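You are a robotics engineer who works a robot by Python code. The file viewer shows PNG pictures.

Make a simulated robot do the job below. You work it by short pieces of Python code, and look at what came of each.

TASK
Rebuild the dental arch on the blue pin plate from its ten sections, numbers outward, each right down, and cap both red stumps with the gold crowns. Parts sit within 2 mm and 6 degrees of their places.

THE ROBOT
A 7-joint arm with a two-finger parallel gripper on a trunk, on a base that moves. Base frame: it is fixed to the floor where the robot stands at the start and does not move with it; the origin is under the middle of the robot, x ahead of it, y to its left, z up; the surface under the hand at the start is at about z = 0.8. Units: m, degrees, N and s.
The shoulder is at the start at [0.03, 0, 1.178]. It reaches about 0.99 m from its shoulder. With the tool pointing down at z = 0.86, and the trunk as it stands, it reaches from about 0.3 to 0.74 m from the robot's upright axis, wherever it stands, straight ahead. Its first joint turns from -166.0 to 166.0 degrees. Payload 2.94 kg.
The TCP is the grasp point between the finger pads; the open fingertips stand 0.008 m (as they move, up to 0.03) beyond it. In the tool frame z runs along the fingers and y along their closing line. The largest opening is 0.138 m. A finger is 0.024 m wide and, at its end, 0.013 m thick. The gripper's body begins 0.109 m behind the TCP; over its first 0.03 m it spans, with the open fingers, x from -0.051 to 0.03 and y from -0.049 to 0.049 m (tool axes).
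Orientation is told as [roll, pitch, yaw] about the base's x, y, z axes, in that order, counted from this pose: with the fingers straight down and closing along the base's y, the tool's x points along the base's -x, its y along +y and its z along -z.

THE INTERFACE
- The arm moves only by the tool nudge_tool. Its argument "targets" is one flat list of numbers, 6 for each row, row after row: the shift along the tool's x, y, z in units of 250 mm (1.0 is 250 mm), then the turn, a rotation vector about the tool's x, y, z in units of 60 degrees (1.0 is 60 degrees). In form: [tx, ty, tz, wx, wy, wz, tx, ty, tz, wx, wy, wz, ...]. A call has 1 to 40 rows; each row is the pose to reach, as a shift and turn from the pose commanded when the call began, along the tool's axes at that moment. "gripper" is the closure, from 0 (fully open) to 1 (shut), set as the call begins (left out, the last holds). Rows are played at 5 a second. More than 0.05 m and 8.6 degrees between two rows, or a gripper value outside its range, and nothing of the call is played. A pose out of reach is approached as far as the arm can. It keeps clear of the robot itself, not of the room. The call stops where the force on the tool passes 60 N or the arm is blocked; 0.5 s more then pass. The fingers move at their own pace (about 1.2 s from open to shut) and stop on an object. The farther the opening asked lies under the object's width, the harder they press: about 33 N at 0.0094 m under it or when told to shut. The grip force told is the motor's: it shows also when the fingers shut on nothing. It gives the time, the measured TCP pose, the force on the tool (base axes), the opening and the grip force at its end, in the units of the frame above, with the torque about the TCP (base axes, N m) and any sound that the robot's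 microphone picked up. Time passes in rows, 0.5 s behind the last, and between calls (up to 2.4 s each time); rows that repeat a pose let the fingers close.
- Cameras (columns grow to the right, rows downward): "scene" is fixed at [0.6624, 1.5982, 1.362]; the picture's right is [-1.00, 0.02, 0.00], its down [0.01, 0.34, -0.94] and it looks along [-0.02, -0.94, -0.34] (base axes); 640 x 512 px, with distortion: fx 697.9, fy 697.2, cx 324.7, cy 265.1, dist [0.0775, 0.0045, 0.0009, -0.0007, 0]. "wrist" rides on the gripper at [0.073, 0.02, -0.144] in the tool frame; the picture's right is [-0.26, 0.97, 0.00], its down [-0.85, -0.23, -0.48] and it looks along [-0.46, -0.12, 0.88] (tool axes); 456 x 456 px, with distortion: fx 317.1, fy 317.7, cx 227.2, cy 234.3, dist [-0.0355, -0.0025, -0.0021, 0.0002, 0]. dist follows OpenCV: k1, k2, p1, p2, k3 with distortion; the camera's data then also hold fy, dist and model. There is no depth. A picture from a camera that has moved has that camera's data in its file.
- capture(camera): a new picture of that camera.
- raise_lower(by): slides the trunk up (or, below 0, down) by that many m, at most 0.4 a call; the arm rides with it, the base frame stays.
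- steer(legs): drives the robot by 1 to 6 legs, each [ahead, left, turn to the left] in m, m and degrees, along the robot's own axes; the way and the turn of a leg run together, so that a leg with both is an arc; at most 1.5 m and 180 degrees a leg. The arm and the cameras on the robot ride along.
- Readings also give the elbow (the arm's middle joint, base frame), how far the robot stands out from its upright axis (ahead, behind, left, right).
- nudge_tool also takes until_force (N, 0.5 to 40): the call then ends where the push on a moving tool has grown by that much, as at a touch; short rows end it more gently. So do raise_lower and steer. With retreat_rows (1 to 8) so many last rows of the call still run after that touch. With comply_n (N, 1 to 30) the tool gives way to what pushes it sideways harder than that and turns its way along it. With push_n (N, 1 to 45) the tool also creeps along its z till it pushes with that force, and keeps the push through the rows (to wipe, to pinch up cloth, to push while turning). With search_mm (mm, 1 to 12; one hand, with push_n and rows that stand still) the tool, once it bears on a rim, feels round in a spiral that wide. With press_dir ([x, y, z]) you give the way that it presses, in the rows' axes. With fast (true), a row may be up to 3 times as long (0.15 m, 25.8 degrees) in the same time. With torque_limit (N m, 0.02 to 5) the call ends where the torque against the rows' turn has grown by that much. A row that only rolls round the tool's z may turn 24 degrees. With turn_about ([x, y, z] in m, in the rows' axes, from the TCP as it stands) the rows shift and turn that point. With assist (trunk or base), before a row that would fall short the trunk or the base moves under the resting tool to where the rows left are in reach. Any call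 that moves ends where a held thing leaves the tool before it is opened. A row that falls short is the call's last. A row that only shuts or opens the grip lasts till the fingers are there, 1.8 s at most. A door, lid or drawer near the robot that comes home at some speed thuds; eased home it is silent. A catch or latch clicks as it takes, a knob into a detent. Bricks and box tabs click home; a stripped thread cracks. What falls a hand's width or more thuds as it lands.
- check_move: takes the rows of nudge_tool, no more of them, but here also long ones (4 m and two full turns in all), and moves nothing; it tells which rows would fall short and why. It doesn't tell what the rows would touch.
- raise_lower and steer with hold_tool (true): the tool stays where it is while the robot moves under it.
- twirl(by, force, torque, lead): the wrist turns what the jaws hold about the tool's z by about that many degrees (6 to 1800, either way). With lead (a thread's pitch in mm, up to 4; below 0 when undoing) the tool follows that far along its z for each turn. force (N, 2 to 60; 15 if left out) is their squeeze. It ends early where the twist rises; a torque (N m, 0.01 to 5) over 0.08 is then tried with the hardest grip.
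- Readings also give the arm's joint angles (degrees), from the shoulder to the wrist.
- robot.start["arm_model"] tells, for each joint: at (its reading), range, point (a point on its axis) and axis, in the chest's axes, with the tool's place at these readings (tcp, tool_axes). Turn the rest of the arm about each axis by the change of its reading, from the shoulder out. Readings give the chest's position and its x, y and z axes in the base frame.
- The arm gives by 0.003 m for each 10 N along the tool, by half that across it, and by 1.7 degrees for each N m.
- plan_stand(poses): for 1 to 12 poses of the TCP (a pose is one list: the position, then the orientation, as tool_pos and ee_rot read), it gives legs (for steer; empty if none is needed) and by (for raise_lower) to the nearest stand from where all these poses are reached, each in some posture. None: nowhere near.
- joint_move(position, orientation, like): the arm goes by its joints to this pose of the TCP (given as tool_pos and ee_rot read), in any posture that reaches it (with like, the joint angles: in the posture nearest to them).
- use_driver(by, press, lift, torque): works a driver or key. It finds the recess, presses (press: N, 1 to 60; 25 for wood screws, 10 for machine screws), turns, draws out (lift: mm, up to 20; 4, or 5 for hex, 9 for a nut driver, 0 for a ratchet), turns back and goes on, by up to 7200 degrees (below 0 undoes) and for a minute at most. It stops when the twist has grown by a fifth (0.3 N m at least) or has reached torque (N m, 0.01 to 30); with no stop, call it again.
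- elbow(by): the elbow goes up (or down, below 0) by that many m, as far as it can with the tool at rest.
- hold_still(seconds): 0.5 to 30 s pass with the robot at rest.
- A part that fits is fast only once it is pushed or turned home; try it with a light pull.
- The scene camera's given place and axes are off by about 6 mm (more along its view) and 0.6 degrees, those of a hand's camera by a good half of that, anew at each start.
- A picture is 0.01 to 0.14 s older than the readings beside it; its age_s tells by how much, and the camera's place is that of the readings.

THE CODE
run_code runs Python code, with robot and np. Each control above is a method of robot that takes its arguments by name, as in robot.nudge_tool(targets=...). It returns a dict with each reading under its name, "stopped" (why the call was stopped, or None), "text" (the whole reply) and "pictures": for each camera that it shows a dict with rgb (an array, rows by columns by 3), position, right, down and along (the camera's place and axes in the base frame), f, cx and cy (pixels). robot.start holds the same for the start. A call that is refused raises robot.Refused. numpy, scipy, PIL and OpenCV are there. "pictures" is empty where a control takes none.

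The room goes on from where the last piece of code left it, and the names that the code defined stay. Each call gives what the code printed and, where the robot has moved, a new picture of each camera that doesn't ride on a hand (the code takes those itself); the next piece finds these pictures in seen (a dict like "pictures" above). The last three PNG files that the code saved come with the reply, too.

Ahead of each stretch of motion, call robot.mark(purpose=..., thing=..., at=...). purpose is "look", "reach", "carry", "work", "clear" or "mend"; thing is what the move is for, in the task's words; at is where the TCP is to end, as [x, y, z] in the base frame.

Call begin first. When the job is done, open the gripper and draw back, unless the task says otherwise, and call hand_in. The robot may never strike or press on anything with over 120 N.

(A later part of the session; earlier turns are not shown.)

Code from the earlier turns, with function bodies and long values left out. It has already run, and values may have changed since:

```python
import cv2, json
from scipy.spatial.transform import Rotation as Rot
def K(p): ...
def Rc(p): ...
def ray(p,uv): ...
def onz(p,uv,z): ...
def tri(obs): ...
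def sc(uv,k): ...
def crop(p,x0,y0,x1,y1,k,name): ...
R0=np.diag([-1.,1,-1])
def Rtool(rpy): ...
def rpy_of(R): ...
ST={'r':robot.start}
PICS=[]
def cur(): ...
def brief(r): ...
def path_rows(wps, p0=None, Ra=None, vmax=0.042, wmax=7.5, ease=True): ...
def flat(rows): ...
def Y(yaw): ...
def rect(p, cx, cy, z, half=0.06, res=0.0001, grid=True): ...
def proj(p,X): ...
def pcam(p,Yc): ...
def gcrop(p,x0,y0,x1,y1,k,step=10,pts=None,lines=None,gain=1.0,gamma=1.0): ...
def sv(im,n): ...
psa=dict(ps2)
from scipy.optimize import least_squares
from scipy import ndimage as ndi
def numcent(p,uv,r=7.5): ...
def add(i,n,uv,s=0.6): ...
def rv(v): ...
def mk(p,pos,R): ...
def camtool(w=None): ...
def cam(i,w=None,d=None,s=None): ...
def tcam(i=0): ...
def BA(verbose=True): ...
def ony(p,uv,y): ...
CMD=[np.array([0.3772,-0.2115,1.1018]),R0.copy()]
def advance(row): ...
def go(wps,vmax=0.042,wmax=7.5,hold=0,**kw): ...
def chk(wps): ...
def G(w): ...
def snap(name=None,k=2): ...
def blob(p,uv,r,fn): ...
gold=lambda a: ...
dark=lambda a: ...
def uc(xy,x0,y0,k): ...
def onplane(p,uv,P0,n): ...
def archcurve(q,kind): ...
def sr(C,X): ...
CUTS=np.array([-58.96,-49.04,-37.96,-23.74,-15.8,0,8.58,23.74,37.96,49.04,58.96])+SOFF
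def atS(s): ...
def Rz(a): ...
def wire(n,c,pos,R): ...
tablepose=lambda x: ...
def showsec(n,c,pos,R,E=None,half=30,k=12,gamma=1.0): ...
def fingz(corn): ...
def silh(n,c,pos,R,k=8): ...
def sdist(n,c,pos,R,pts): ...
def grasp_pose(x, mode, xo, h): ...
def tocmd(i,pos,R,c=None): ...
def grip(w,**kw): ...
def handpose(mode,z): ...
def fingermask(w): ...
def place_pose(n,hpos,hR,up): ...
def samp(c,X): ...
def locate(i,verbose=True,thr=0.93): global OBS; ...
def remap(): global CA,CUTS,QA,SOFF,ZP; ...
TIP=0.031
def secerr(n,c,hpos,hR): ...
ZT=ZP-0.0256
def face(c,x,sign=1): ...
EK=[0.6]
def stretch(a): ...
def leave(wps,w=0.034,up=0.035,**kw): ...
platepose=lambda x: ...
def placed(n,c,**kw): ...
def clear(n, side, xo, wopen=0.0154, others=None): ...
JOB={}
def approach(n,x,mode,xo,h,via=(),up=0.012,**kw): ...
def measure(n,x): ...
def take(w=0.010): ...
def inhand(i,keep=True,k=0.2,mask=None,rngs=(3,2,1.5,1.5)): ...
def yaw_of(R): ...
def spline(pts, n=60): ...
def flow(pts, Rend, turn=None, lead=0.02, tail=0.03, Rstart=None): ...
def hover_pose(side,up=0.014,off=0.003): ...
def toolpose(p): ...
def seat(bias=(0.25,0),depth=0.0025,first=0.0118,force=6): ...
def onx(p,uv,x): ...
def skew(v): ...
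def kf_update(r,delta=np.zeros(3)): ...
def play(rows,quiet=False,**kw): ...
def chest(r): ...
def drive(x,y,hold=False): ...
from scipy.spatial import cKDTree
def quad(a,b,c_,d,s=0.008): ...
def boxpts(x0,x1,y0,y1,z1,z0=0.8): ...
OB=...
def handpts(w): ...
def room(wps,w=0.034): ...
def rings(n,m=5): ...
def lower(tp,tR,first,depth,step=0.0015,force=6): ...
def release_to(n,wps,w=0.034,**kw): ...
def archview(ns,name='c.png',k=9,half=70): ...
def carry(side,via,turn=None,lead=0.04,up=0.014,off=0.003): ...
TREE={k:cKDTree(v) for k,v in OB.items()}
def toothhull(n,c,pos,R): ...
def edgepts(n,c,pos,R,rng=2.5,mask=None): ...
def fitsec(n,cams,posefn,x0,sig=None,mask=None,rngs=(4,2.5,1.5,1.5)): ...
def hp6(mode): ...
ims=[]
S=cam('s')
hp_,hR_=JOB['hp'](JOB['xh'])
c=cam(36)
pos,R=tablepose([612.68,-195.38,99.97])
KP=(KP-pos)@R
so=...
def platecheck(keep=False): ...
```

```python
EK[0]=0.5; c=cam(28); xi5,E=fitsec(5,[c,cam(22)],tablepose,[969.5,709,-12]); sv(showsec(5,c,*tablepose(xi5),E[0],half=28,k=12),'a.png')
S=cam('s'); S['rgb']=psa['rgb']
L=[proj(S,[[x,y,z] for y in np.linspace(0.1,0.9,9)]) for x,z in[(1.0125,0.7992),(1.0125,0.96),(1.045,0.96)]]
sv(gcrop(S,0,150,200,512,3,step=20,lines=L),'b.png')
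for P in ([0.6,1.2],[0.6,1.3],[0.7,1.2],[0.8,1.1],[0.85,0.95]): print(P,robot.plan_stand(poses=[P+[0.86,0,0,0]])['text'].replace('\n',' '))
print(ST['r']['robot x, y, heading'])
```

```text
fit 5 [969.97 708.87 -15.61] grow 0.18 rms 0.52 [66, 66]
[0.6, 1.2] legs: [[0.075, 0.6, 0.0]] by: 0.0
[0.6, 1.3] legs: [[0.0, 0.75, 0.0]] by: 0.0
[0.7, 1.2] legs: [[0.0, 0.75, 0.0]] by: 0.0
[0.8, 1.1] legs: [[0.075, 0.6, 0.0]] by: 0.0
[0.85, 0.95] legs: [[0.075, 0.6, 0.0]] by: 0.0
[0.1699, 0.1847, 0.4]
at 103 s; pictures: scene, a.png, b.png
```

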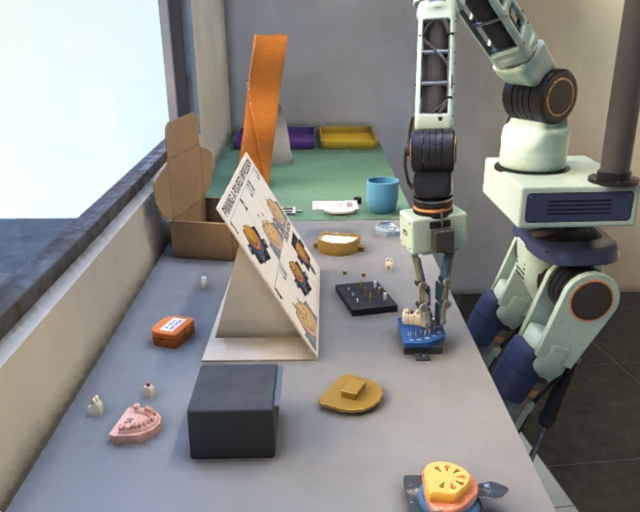

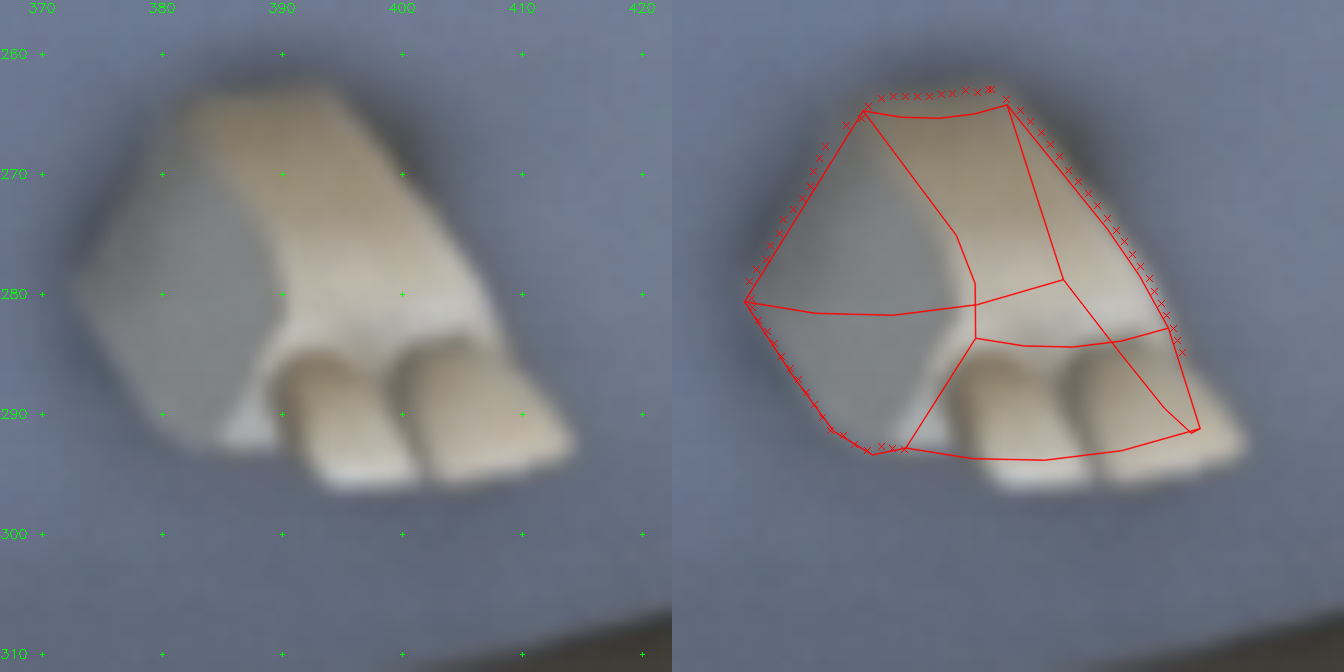

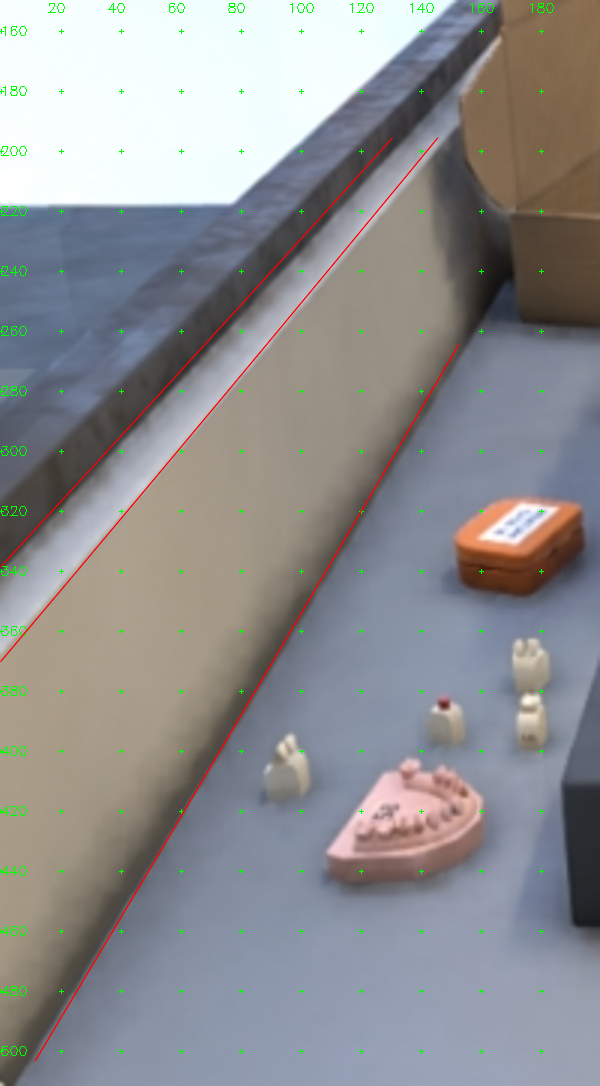

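```python
OB['wall']=np.vstack([quad((1.000,-0.3,0.8),(1.0145,1.0,0.8),(1.0145,1.0,0.961),(1.000,-0.3,0.961),0.004),quad((1.028,-0.3,0.96),(1.044,1.0,0.96),(1.044,1.0,1.3),(1.028,-0.3,1.3))]); TREE['wall']=cKDTree(OB['wall'])
def lean_pose(x,mode,xo,h,lean):
    gp,gR=grasp_pose(x,mode,xo,h); tip=gp-[0,0,TIP]; L=rv(-lean*(Rz(x[2])@[0,1,0]))
    return tip+L@[0,0,TIP],L@gR
robot.mark(purpose='clear',thing='section 6',at=(CMD[0]+[0,0,0.04]).tolist())
leave([],w=0.024,up=0.04,quiet=True); c=archview([6,7,8,9,10])
JOB.update(n=5,mode='A',xo=0.0075,h=0.009)
gp,gR=lean_pose(xi5,'A',JOB['xo'],JOB['h'],7); print(gp,rpy_of(gR),gR[:,2])
robot.mark(purpose='reach',thing='section 5',at=gp.tolist())
wps=flow([[0.62,0.66,0.95]],Y(-10),lead=0,tail=0)
if room(wps)>0.01 and 'every row' in chk(wps)['text']:
    go(wps,wmax=8.2,gripper=G(0.03),quiet=True)
    drive(0.235,0.755,hold=True)
```

```text
pic 41
numbers [(4, np.float64(0.991)), (5, np.float64(0.984)), (6, np.float64(0.971)), (7, np.float64(0.988)), (8, np.float64(0.99)), (9, np.float64(0.989)), (10, np.float64(0.964))] dp [ 0.12 -1.05  0.08  0.    0.01 -0.03] res px [ 0.12  0.06  0.05  0.01 -0.23  0.06 -0.02  0.01 -0.05 -0.04  0.05 -0.08  0.05 -0.03]
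[0.9643 0.7027 0.8389] [   7.        0.     -105.6146] [ 0.1174 -0.0328 -0.9925]
clearance {}
17 rows: every row is in reach
before update [-0.8 -4.9 -0.5]
!! tracking error [-0.8 -4.9 -0.1 -0.  -0.2  0.1]
{'stopped': None, 'time_s': 120.1, 'tool_pos': [0.6191, 0.6551, 0.9501], 'ee_rot': [0.0, -0.2, -9.9], 'force': [-0.5, 0.6, -0.8], 'wrist_torque': [0.0, -0.03, 0.01], 'gripper_width': 0.0296, 'grasp_force': 0.0, 'joint angles': [12.3, 20.3, -2.6, 128.5, 1.8, 31.0, -6.0]}
{'robot x, y, heading': [0.2324, 0.748, 0.5], 'chest position': [0.2322, 0.746, 1.1789], 'chest axes': [[1.0, 0.0071, 0.0001], [-0.0071, 1.0, 0.0002], [-0.0001, -0.0002, 1.0]], 'elbow': [0.4138, 0.7118, 1.504]}
at 120 s; pictures: scene, c.png
```

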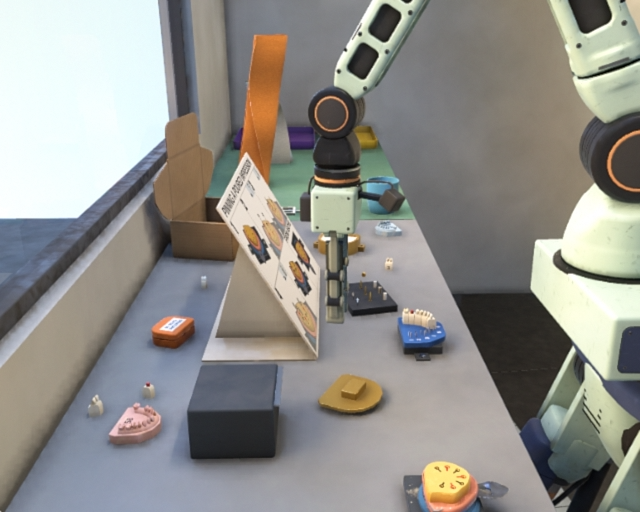

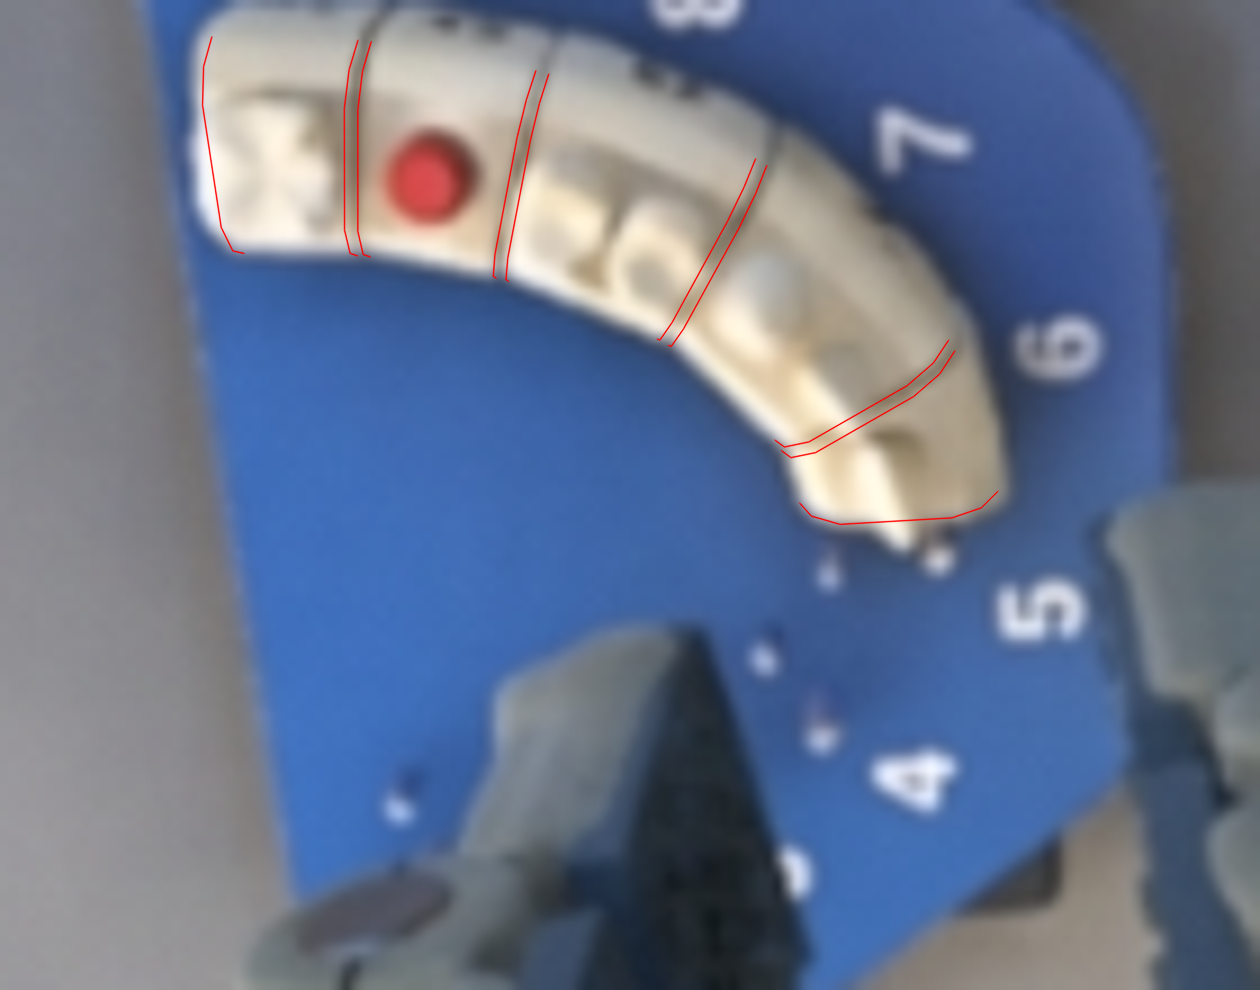

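```python
wps=flow([[0.90,0.695,0.925],gp+[-0.004,0,0.055],gp+[0,0,0.024]],gR,lead=0,tail=0.05)
cl=room(wps+[(gp,gR)],0.03); ok=chk(wps+[(gp,gR)])
if cl>0.003 and 'every row' in ok['text']:
    go(wps,vmax=0.035); xi5=measure(5,xi5)
```

```text
clearance {'darkbox': (0.043, 2, [0.81, 0.68, 0.93]), 'easel': (0.044, 10, [0.79, 0.68, 0.94]), 'wall': (0.003, 34, [0.96, 0.7, 0.84]), 'pink': (0.005, 4, [0.96, 0.7, 0.84])}
17 rows: every row is in reach
at 120 s; pictures: scene
```

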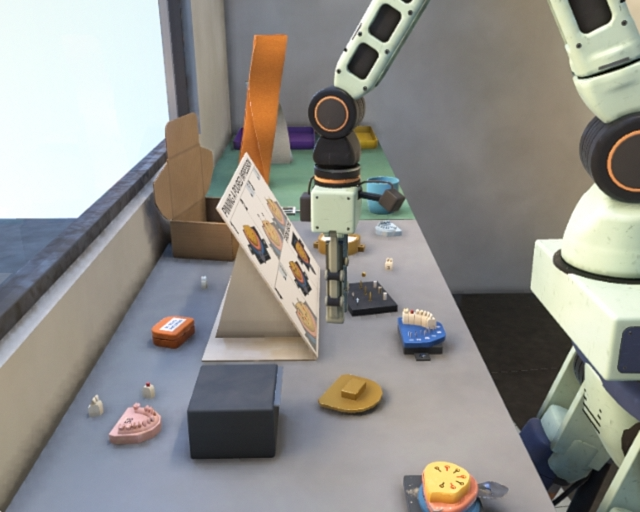

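```python
PK=np.vstack([onz(cam(22),sc([(5,275),(203,214),(222,240),(247,330),(190,415),(60,365)],2),0.812)]); print(PK)
OB['pink']=np.vstack([quad(PK[k],PK[k-1],PK[k-1]+[0,0,0.012],PK[k]+[0,0,0.012],0.003) for k in range(len(PK))]); TREE['pink']=cKDTree(OB['pink'])
gp,gR=lean_pose(xi5,'A',JOB['xo'],JOB['h'],9)
wps=flow([[0.90,0.695,0.925],gp+[-0.004,0,0.055],gp+[0,0,0.024]],gR,lead=0,tail=0.05)
cl=room(wps+[(gp,gR)],0.03); ok=chk(wps+[(gp,gR)])
if cl>0.003 and 'every row' in ok['text']:
    go(wps,vmax=0.035); xi5=measure(5,xi5)
```

```text
[[0.9319 0.7824 0.812 ]
 [0.922  0.7175 0.812 ]
 [0.9138 0.7163 0.812 ]
 [0.8882 0.7237 0.812 ]
 [0.8712 0.7564 0.812 ]
 [0.9024 0.7854 0.812 ]]
clearance {'darkbox': (0.043, 0, [0.86, 0.69, 0.93]), 'easel': (0.044, 10, [0.79, 0.68, 0.94]), 'wall': (0.006, 5, [0.96, 0.7, 0.84]), 'pink': (0.006, 4, [0.96, 0.7, 0.84])}
17 rows: every row is in reach
{'stopped': None, 'time_s': 123.7, 'tool_pos': [0.9632, 0.7043, 0.8614], 'ee_rot': [8.9, 0.1, -105.5], 'force': [-0.7, 0.0, 0.7], 'wrist_torque': [-0.02, -0.04, 0.02], 'gripper_width': 0.0296, 'grasp_force': 0.0, 'joint angles': [-7.2, 69.4, -23.6, 54.3, 25.4, 51.7, 91.2]}
["joints allow a turn about the tool's z of: [90.0, -300.0]"]
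read-cmd mm [ 0.1  0.4 -0.6]
pic 42
fit 5 [969.97 710.19 -10.58] grow 0.04 rms 0.29 [82]
in tool [ 7.73 -4.79 62.41] yaw 4.93
at 124 s; pictures: scene, b.png, a.png
```

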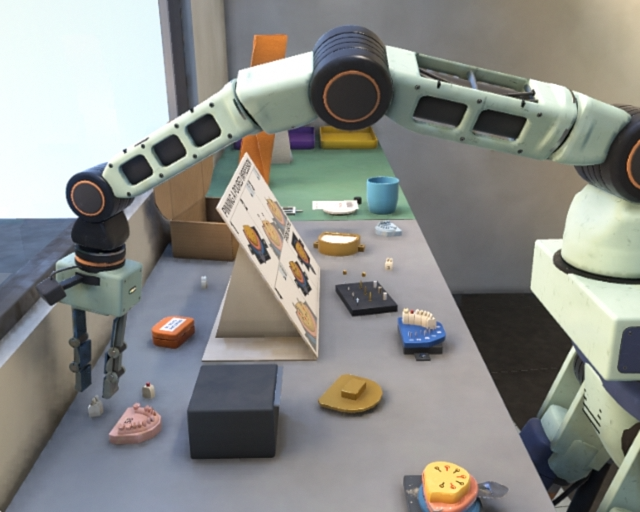

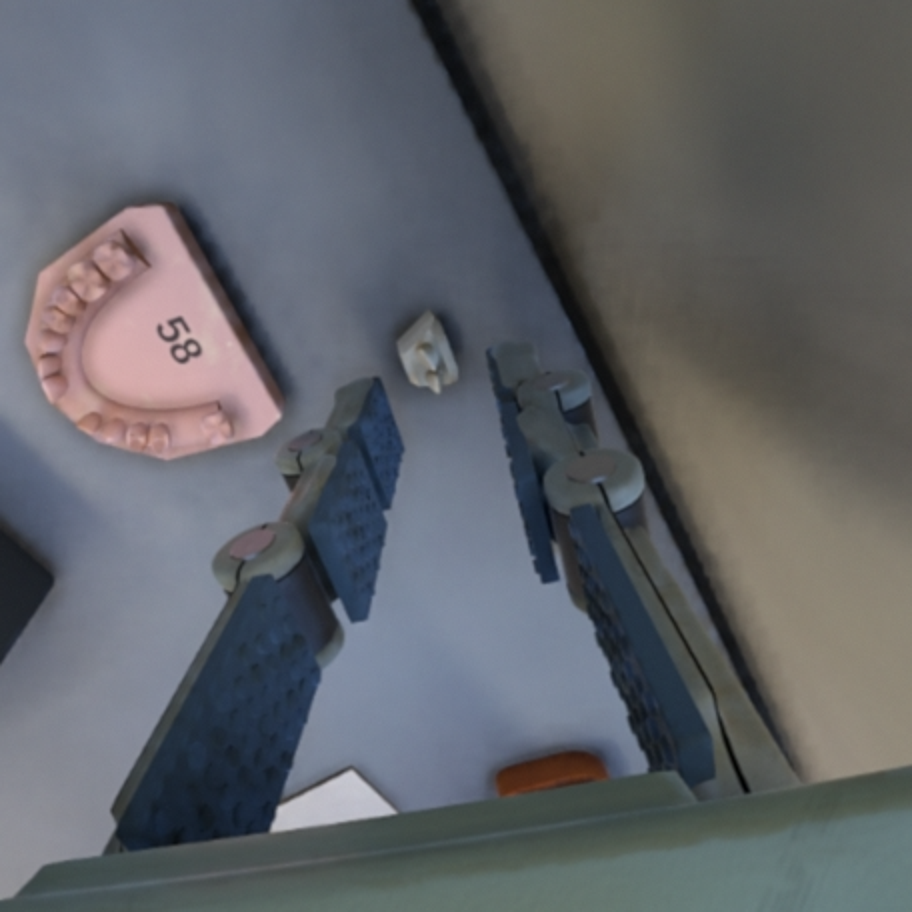

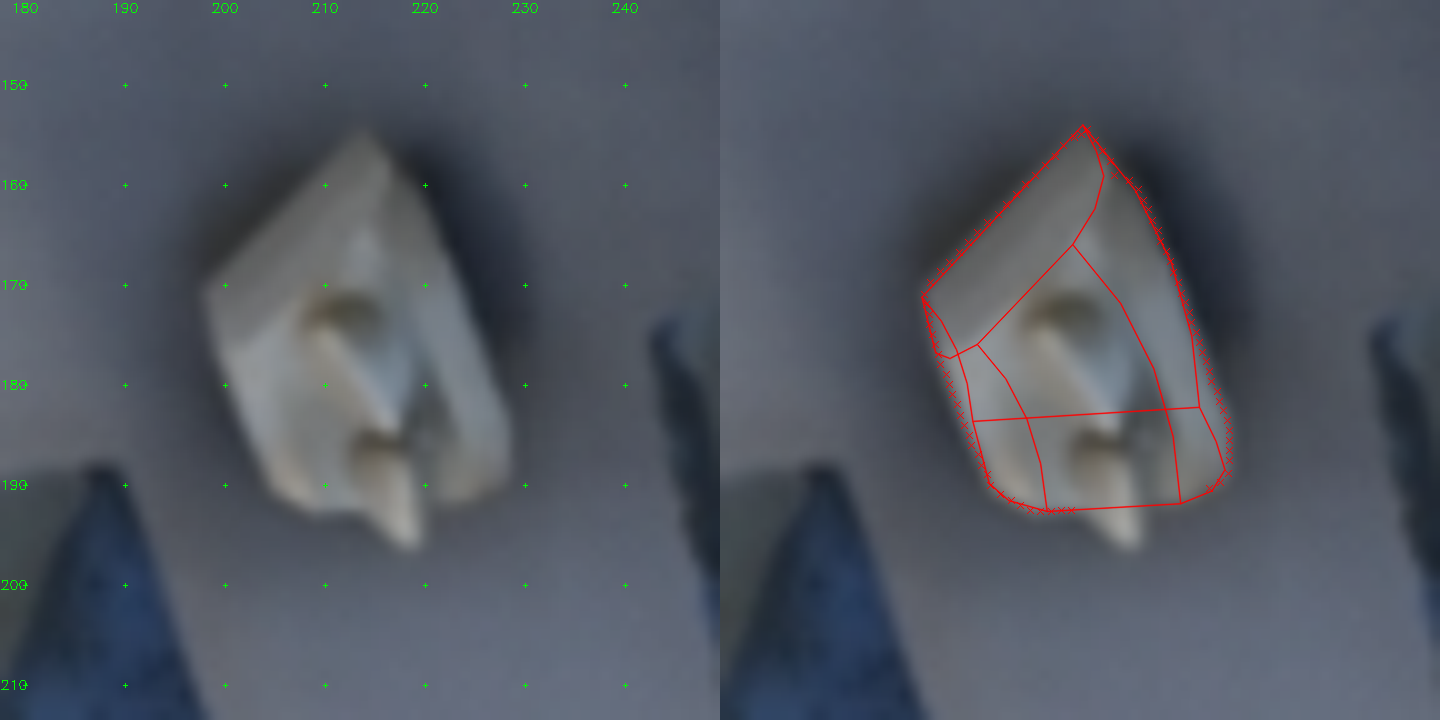

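```python
c=cam(42); print(onz(c,sc([(410,3),(440,3),(528,240),(548,238),(735,690),(750,686)],2),ZT))
gp,gR=lean_pose(xi5,'A',JOB['xo'],0.0085,4.5); gp=gp+Rz(xi5[2])@[-0.0005,0,0]; tp,tR=tocmd(42,gp,gR)
OB['wall']=OB['wall']+[0.008,0,-0.008]; TREE['wall']=cKDTree(OB['wall'])
cl=room([(tp,tR)],0.026); ok=chk([(tp,tR)])
if cl>0.003 and 'every row' in ok['text']:
    r=go([(tp,tR)],vmax=0.006,wmax=3,gripper=G(0.026),until_force=4)
    xi5=measure(5,xi5)
```

```text
[[1.0151 0.7903 0.7992]
 [1.0221 0.7864 0.7992]
 [1.0144 0.7207 0.7992]
 [1.0201 0.7179 0.7992]
 [1.0072 0.4861 0.7992]
 [1.0145 0.4834 0.7992]]
clearance {'wall': (0.007, 34, [0.97, 0.7, 0.84]), 'pink': (0.011, 4, [0.97, 0.7, 0.84])}
3 rows: every row is in reach
{'stopped': None, 'time_s': 125.4, 'tool_pos': [0.9651, 0.7028, 0.8381], 'ee_rot': [4.6, -0.1, -100.6], 'force': [-0.4, 0.2, -0.2], 'wrist_torque': [0.02, 0.02, -0.01], 'gripper_width': 0.0256, 'grasp_force': 0.0, 'joint angles': [-4.2, 76.3, -22.4, 42.3, 24.2, 60.1, 88.8]}
["joints allow a turn about the tool's z of: [90.0, -280.0]"]
read-cmd mm [-0.4 -0.3 -0.7]
pic 43
fit 5 [969.63 709.88 -10.31] grow -0.09 rms 0.37 [96]
in tool [ 7.58 -0.2  39.27] yaw 0.32
at 125 s; pictures: scene, b.png, a.png
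```

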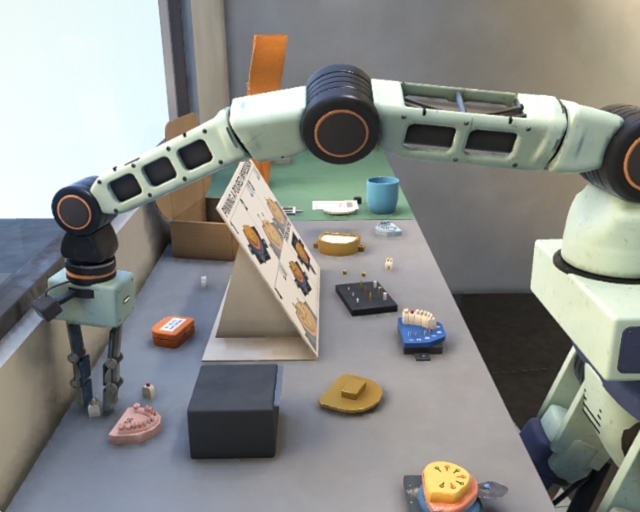

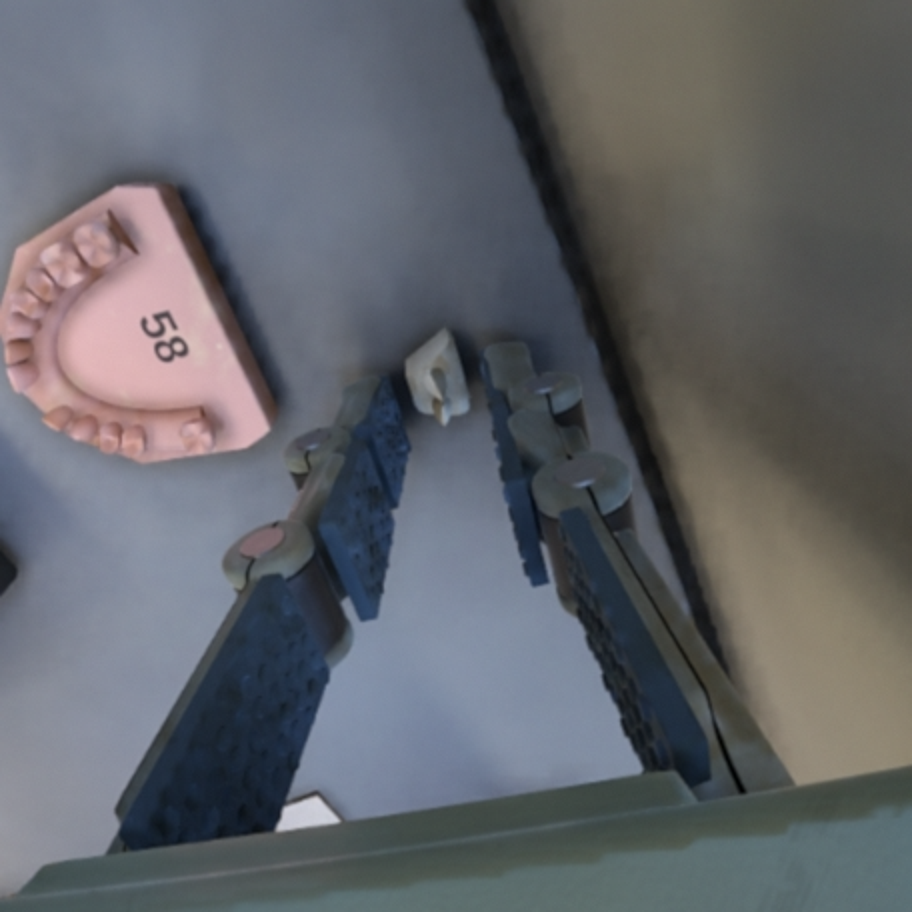

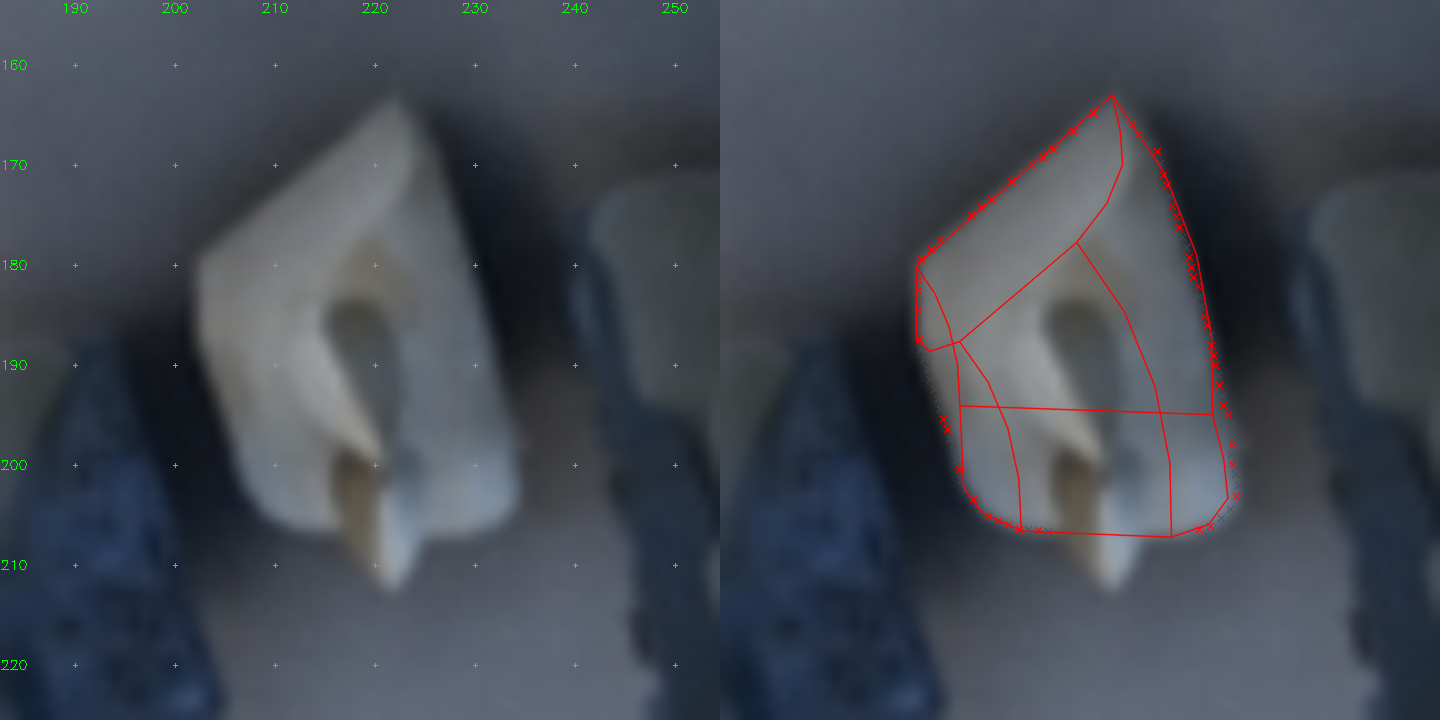

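```python
c=cam(43); pos,R=tablepose(xi5)
KP=np.vstack([onz(c,[(202,179.6),(222.2,162.5)],ZT),onz(c,[(221.7,213)],ZT+0.028),onz(c,[(213,206.5),(228,207.3)],ZT+0.019)]); KP=(KP-pos)@R; print(KP*1000)
def to6(mode,hpos,hR):
    return least_squares(lambda x:np.r_[(hp6(mode)(x)[0]-hpos)*1000,Rot.from_matrix(hp6(mode)(x)[1].T@hR).as_rotvec(degrees=True)],np.array([0,0,0,40,0,0.])).x
x0=to6('A',c['tR'].T@(pos-c['tp']),c['tR'].T@R); print(x0)
grip(0.0098); p=snap()
JOB['hp']=hp6('A'); JOB['xh']=x0
sv(np.hstack([gcrop(PICS[43],195,158,240,218,16,step=5,gain=1.6),gcrop(p,195,158,240,218,16,step=5,gain=1.6)]),'a.png')
```

```text
[[-8.2103  4.3395  0.    ]
 [ 5.677  10.6032  0.    ]
 [-1.2611 -6.9223 28.    ]
 [-5.2726 -5.8203 19.    ]
 [ 2.3422 -8.6434 19.    ]]
[ 7.5816 -0.2     0.3174 39.2711  4.4917  0.0871]
{'stopped': None, 'time_s': 125.9, 'tool_pos': [0.965, 0.7026, 0.8381], 'ee_rot': [4.6, -0.1, -100.6], 'force': [-0.4, 0.5, -0.4], 'wrist_torque': [0.0, 0.04, -0.01], 'gripper_width': 0.0147, 'grasp_force': 15.8, 'joint angles': [-4.2, 76.2, -22.4, 42.3, 24.2, 60.1, 88.8]}
['mean force: [0.21, 0.36, -0.08]', "joints allow a turn about the tool's z of: [90.0, -280.0]"]
read-cmd mm [-0.4 -0.3 -0.6]
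pic 44
at 126 s; pictures: scene, a.png
```

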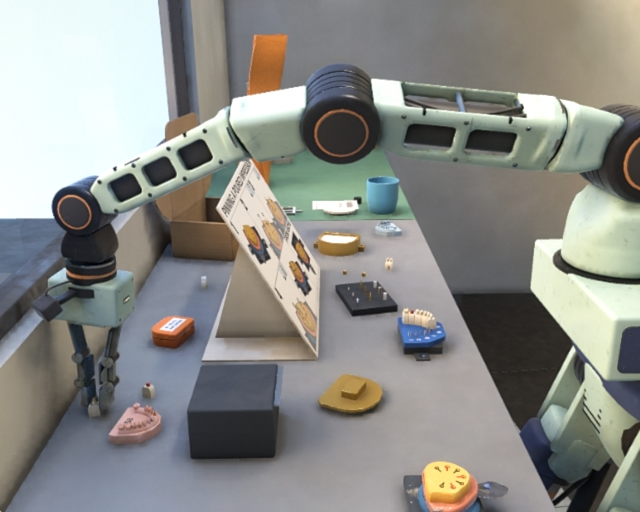

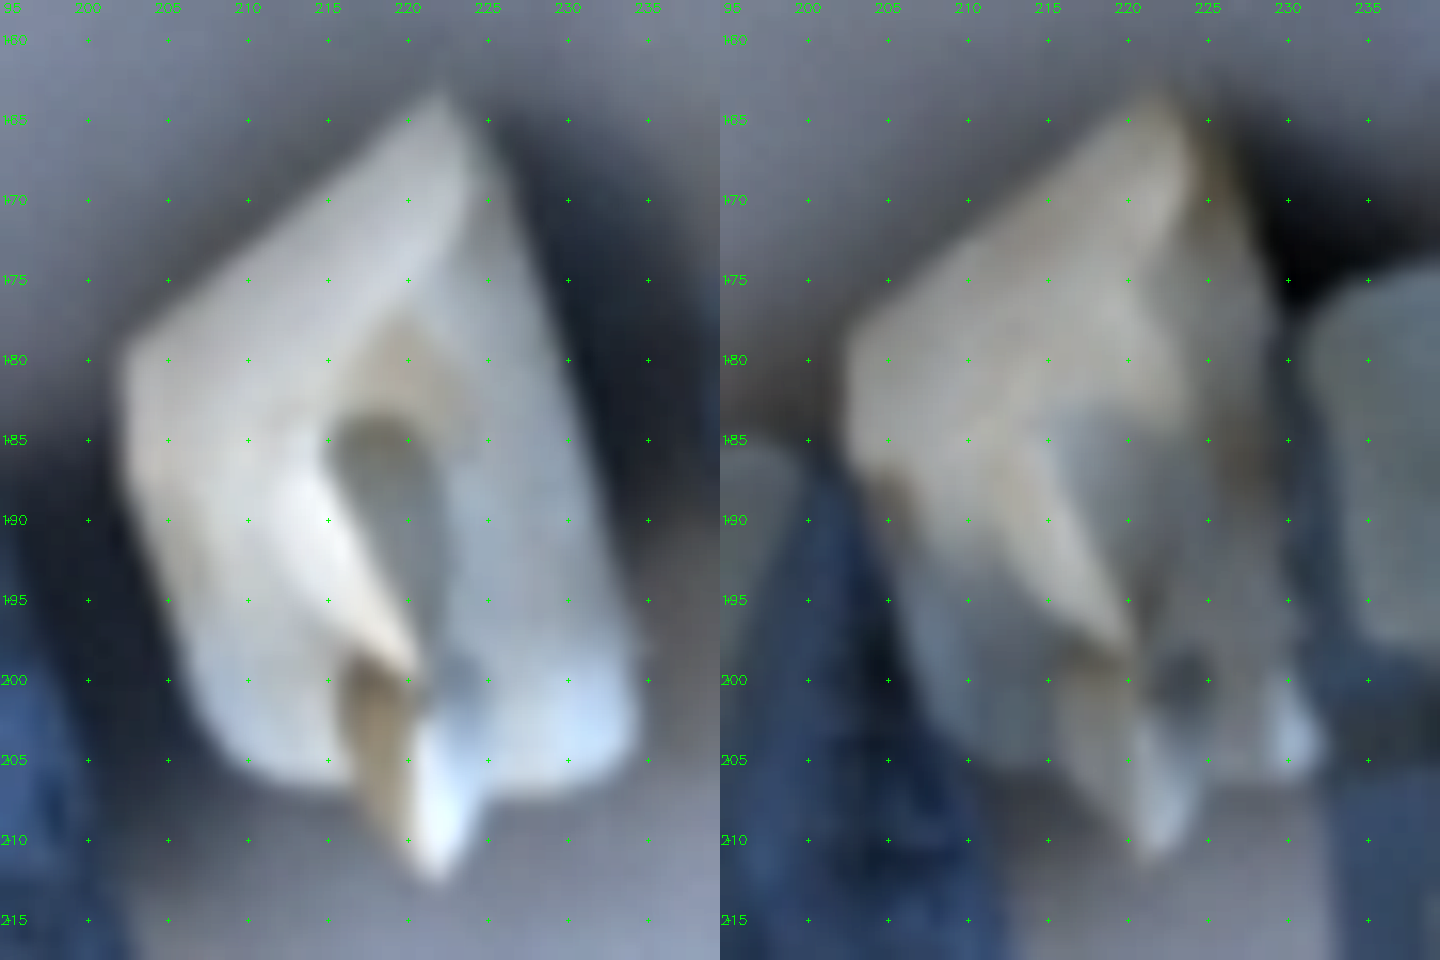

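```python
def kpfit(mode,uv,vv,z0,x0,sz=0.5):
    def f(x):
        p_,R_=hp6(mode)(x); U=proj(tcam(),KP@R_.T+p_); return np.r_[(U[:3]-uv).ravel()/0.3,(U[3:,1]-vv)/0.3,(x[3]-z0)/sz,x[5]/1.5]
    so=least_squares(f,x0); print(so.x.round(2),so.fun.round(1)); return so.x
JOB['xh']=kpfit('A',[(202,178.7),(222.2,162.2),(221.7,211.6)],(205.8,206.5),39.27,x0)
carry(-1,[CMD[0]+[-0.006,0,0.04],[0.90,0.69,0.925],[0.62,0.65,0.93]],turn=165,lead=0.06,up=0.015,off=0.0035)
sv(gcrop(PICS[-1],190,153,250,218,16,step=5,pts=proj(tcam(),KP@JOB['hp'](JOB['xh'])[1].T+JOB['hp'](JOB['xh'])[0])),'c.png')
```

```text
[ 7.83 -0.24 -0.59 39.36  5.16 -0.67] [-0.4  0.8  0.4 -0.6  0.   0.7 -1.   0.   0.2 -0.4]
clearance {'wall': (0.008, 34, [0.96, 0.7, 0.84]), 'pink': (0.017, 4, [0.96, 0.7, 0.84]), 'darkbox': (0.041, 2, [0.81, 0.68, 0.93]), 'easel': (0.03, 10, [0.78, 0.67, 0.93])}
at 126 s; pictures: c.png
```

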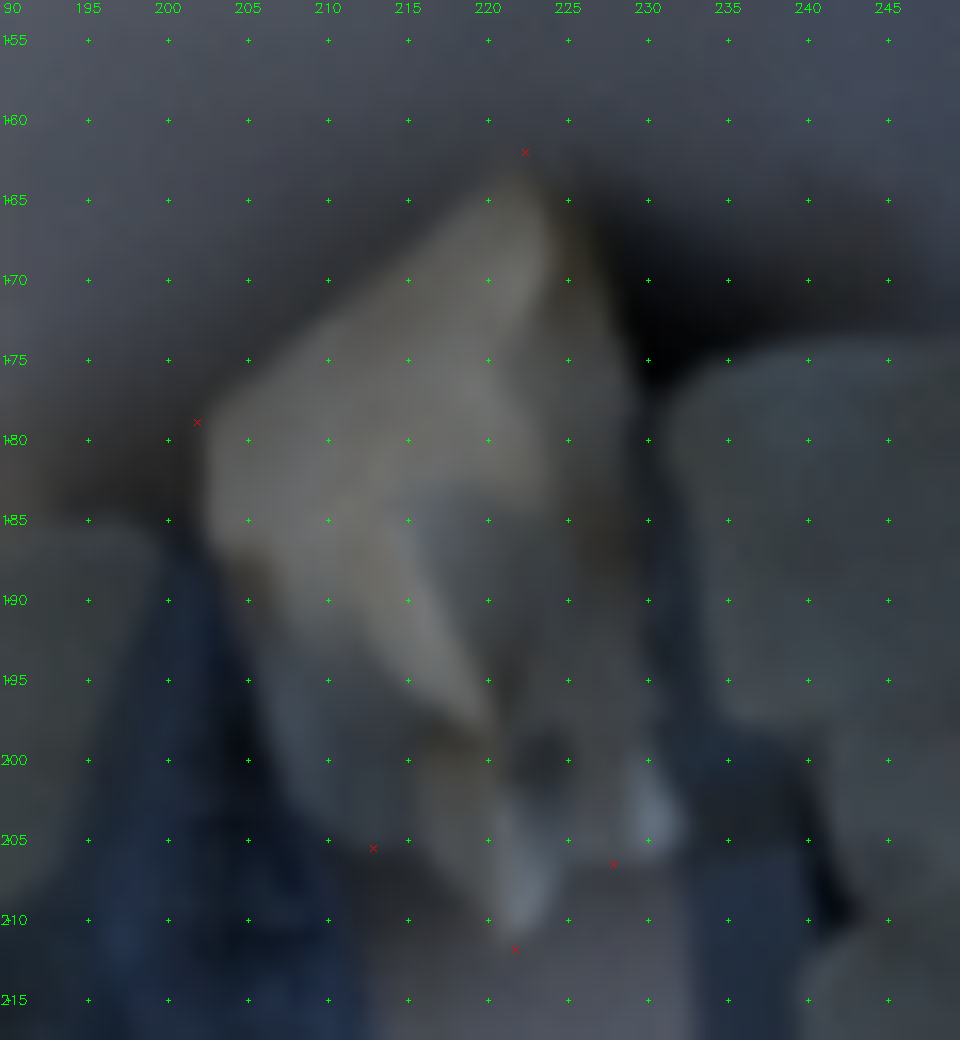

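```python
JOB['xh']=np.array([7.95,-0.1,-0.6,39.3,4.6,0])
def carry(side,via,turn=None,lead=0.04,up=0.015,off=0.003,need=0.004):
    pp,pR=hover_pose(side,up,off)
    robot.mark(purpose='carry',thing=f"section {JOB['n']}",at=hover_pose(side,0,0)[0].tolist())
    wps=flow(list(via)+[pp+[0,0,0.042],pp],pR,turn=turn,lead=lead)
    if room(wps,0.015)>need and 'every row' in chk(wps)['text']:
        go(wps,wmax=8.2); return platecheck()
carry(-1,[CMD[0]+[-0.006,0,0.04],[0.90,0.69,0.925],[0.62,0.65,0.93]],turn=165,lead=0.06,up=0.015,off=0.0035)
sv(gcrop(PICS[-1],190,153,250,218,16,step=5,pts=proj(tcam(),KP@JOB['hp'](JOB['xh'])[1].T+JOB['hp'](JOB['xh'])[0])),'c.png')
```

```text
clearance {'wall': (0.008, 34, [0.96, 0.7, 0.84]), 'pink': (0.017, 4, [0.96, 0.7, 0.84]), 'darkbox': (0.041, 2, [0.81, 0.68, 0.93]), 'easel': (0.031, 10, [0.78, 0.67, 0.93])}
26 rows: every row is in reach
{'stopped': None, 'time_s': 131.2, 'tool_pos': [0.4607, 0.5266, 0.8782], 'ee_rot': [4.6, 0.1, 65.5], 'force': [0.2, 0.6, -0.3], 'wrist_torque': [0.0, -0.01, -0.01], 'gripper_width': 0.0147, 'grasp_force': 15.6, 'joint angles': [54.9, 28.0, 8.7, 138.1, -18.0, 19.4, -94.8]}
["joints allow a turn about the tool's z of: [350.0, -120.0]"]
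read-cmd mm [ 1.   1.4 -0.6]
pic 45
numbers [(2, np.float64(0.978)), (5, np.float64(0.987)), (6, np.float64(0.99)), (7, np.float64(0.99)), (8, np.float64(0.987)), (9, np.float64(0.987)), (10, np.float64(0.968))] dp [ 0.82 -0.24 -0.11  0.02  0.    0.  ] res px [ 0.06 -0.    0.02  0.03 -0.06  0.08 -0.08 -0.01 -0.02  0.01  0.02 -0.08  0.04 -0.02]
held [ 7.95 -0.1  -0.6  39.3   4.6   0.  ]
section off (out,along,up) mm [-0.93 -4.62 14.28] deg [-0.01 -0.    0.04]
at 131 s; pictures: scene, b.png, a.png, c.png
```

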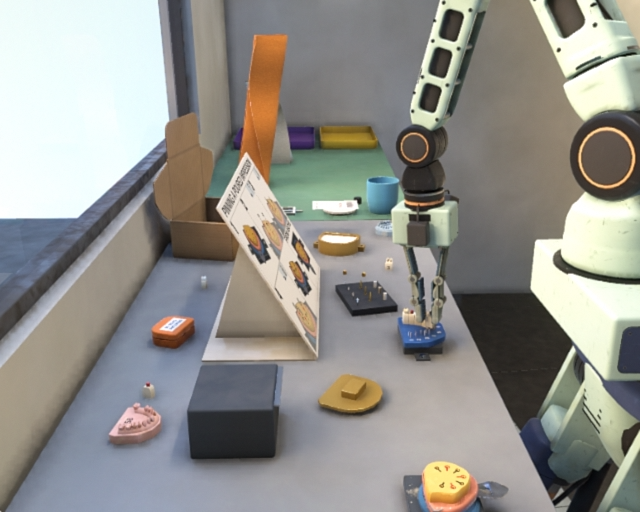

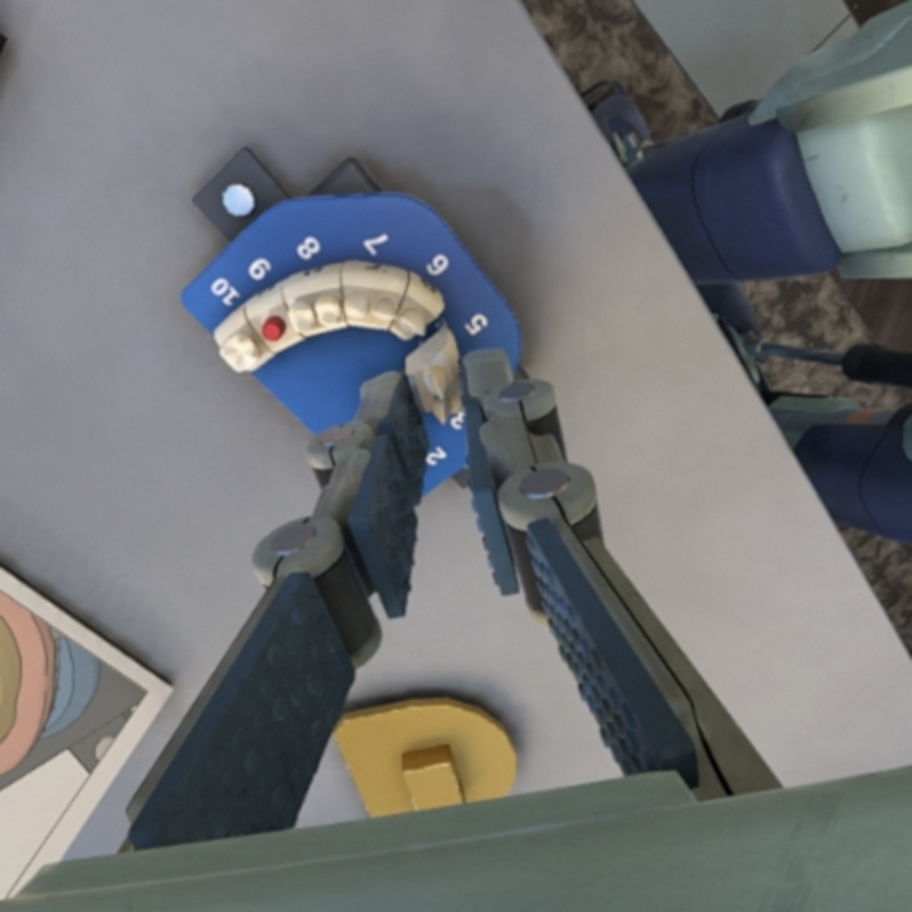

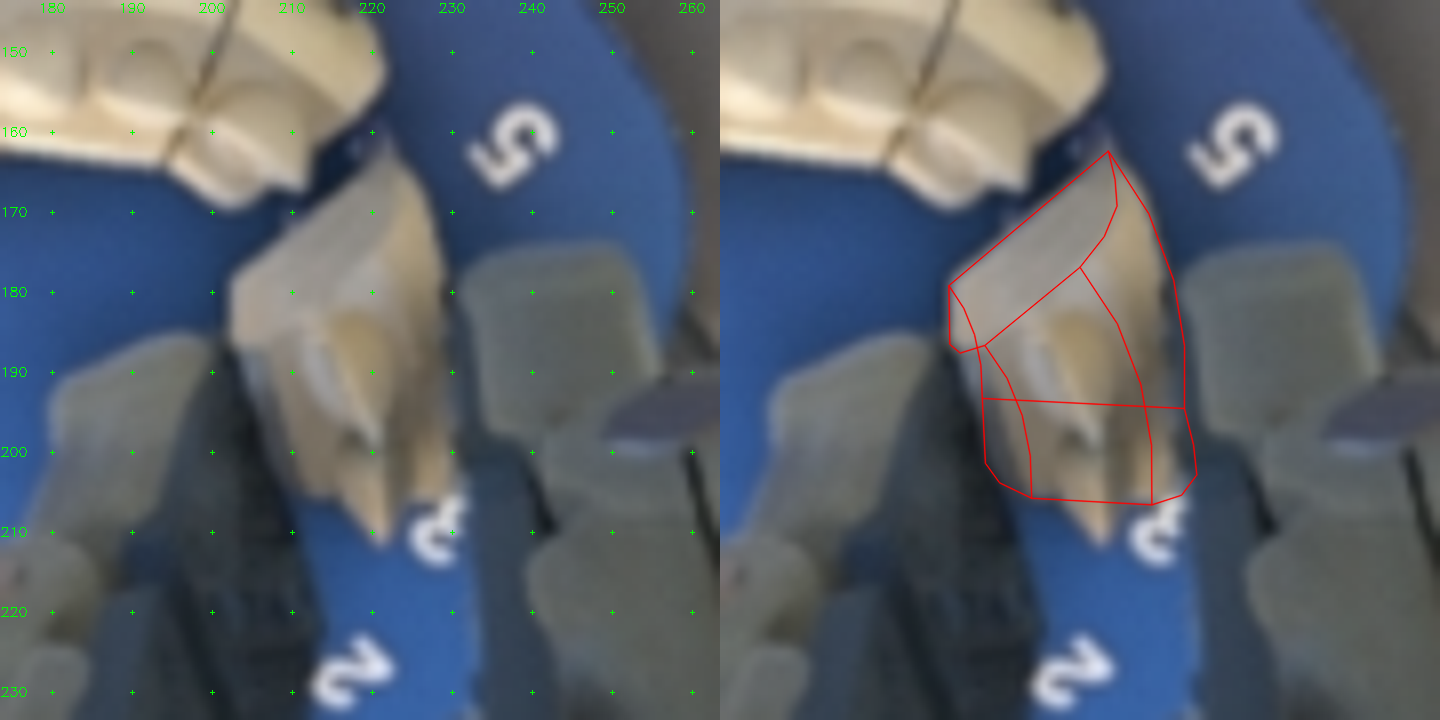

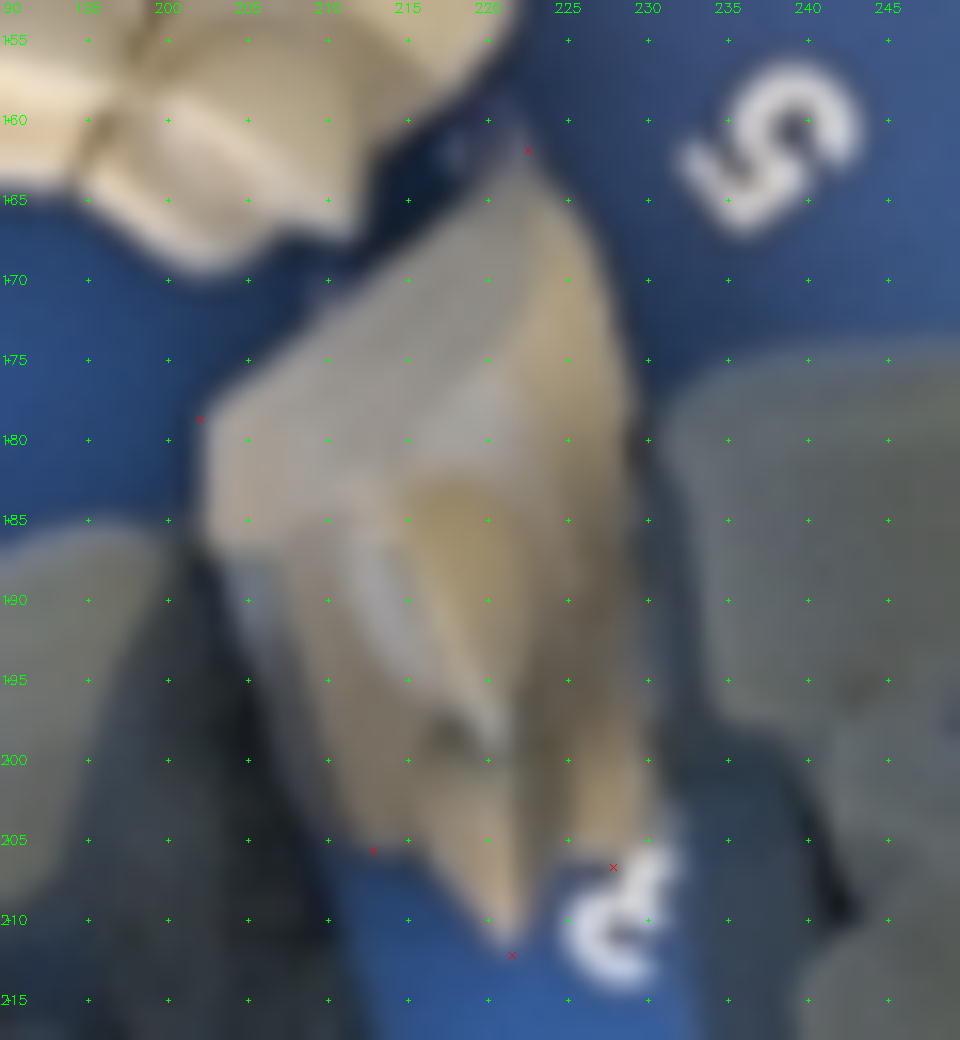

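```python
JOB['xh']=np.array([8.05,-0.1,-0.6,39.3,4.5,0])
seat(bias=(0.15,0),first=0.012,depth=0.002,force=5)
```

```text
[0.4567 0.5217 0.8645] [ 4.4818  0.0076 65.3241]
{'stopped': "stopped in row 13: the force on the tool changed by as much as was asked; the commanded pose now lies on the row's line, as far along as the tool got", 'time_s': 134.3, 'tool_pos': [0.4574, 0.5209, 0.8669], 'ee_rot': [4.6, 0.1, 65.4], 'force': [0.9, -0.4, 0.7], 'wrist_torque': [0.01, -0.02, 0.0], 'gripper_width': 0.0147, 'grasp_force': 15.2, 'joint angles': [54.6, 30.4, 7.4, 137.7, -19.1, 17.3, -94.6]}
["joints allow a turn about the tool's z of: [350.0, -120.0]", "stopped in row 13: the force on the tool changed by as much as was asked; the commanded pose now lies on the row's line, as far along as the tool got"]
read-cmd mm [0. 0. 0.]
rows 13
above seat mm 2.4
pic 46
numbers [(2, np.float64(0.993)), (6, np.float64(0.983)), (7, np.float64(0.984)), (8, np.float64(0.981)), (9, np.float64(0.984)), (10, np.float64(0.971))] dp [ 0.66 -0.53 -1.06  0.06  0.04 -0.01] res px [ 0.15  0.01 -0.17  0.14 -0.07  0.06 -0.04 -0.    0.03 -0.13  0.09 -0.08]
held [ 8.05 -0.1  -0.6  39.3   4.5   0.  ]
section off (out,along,up) mm [0.09 0.74 1.56] deg [-0.01 -0.05 -0.04]
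at 134 s; pictures: scene, b.png, a.png
```

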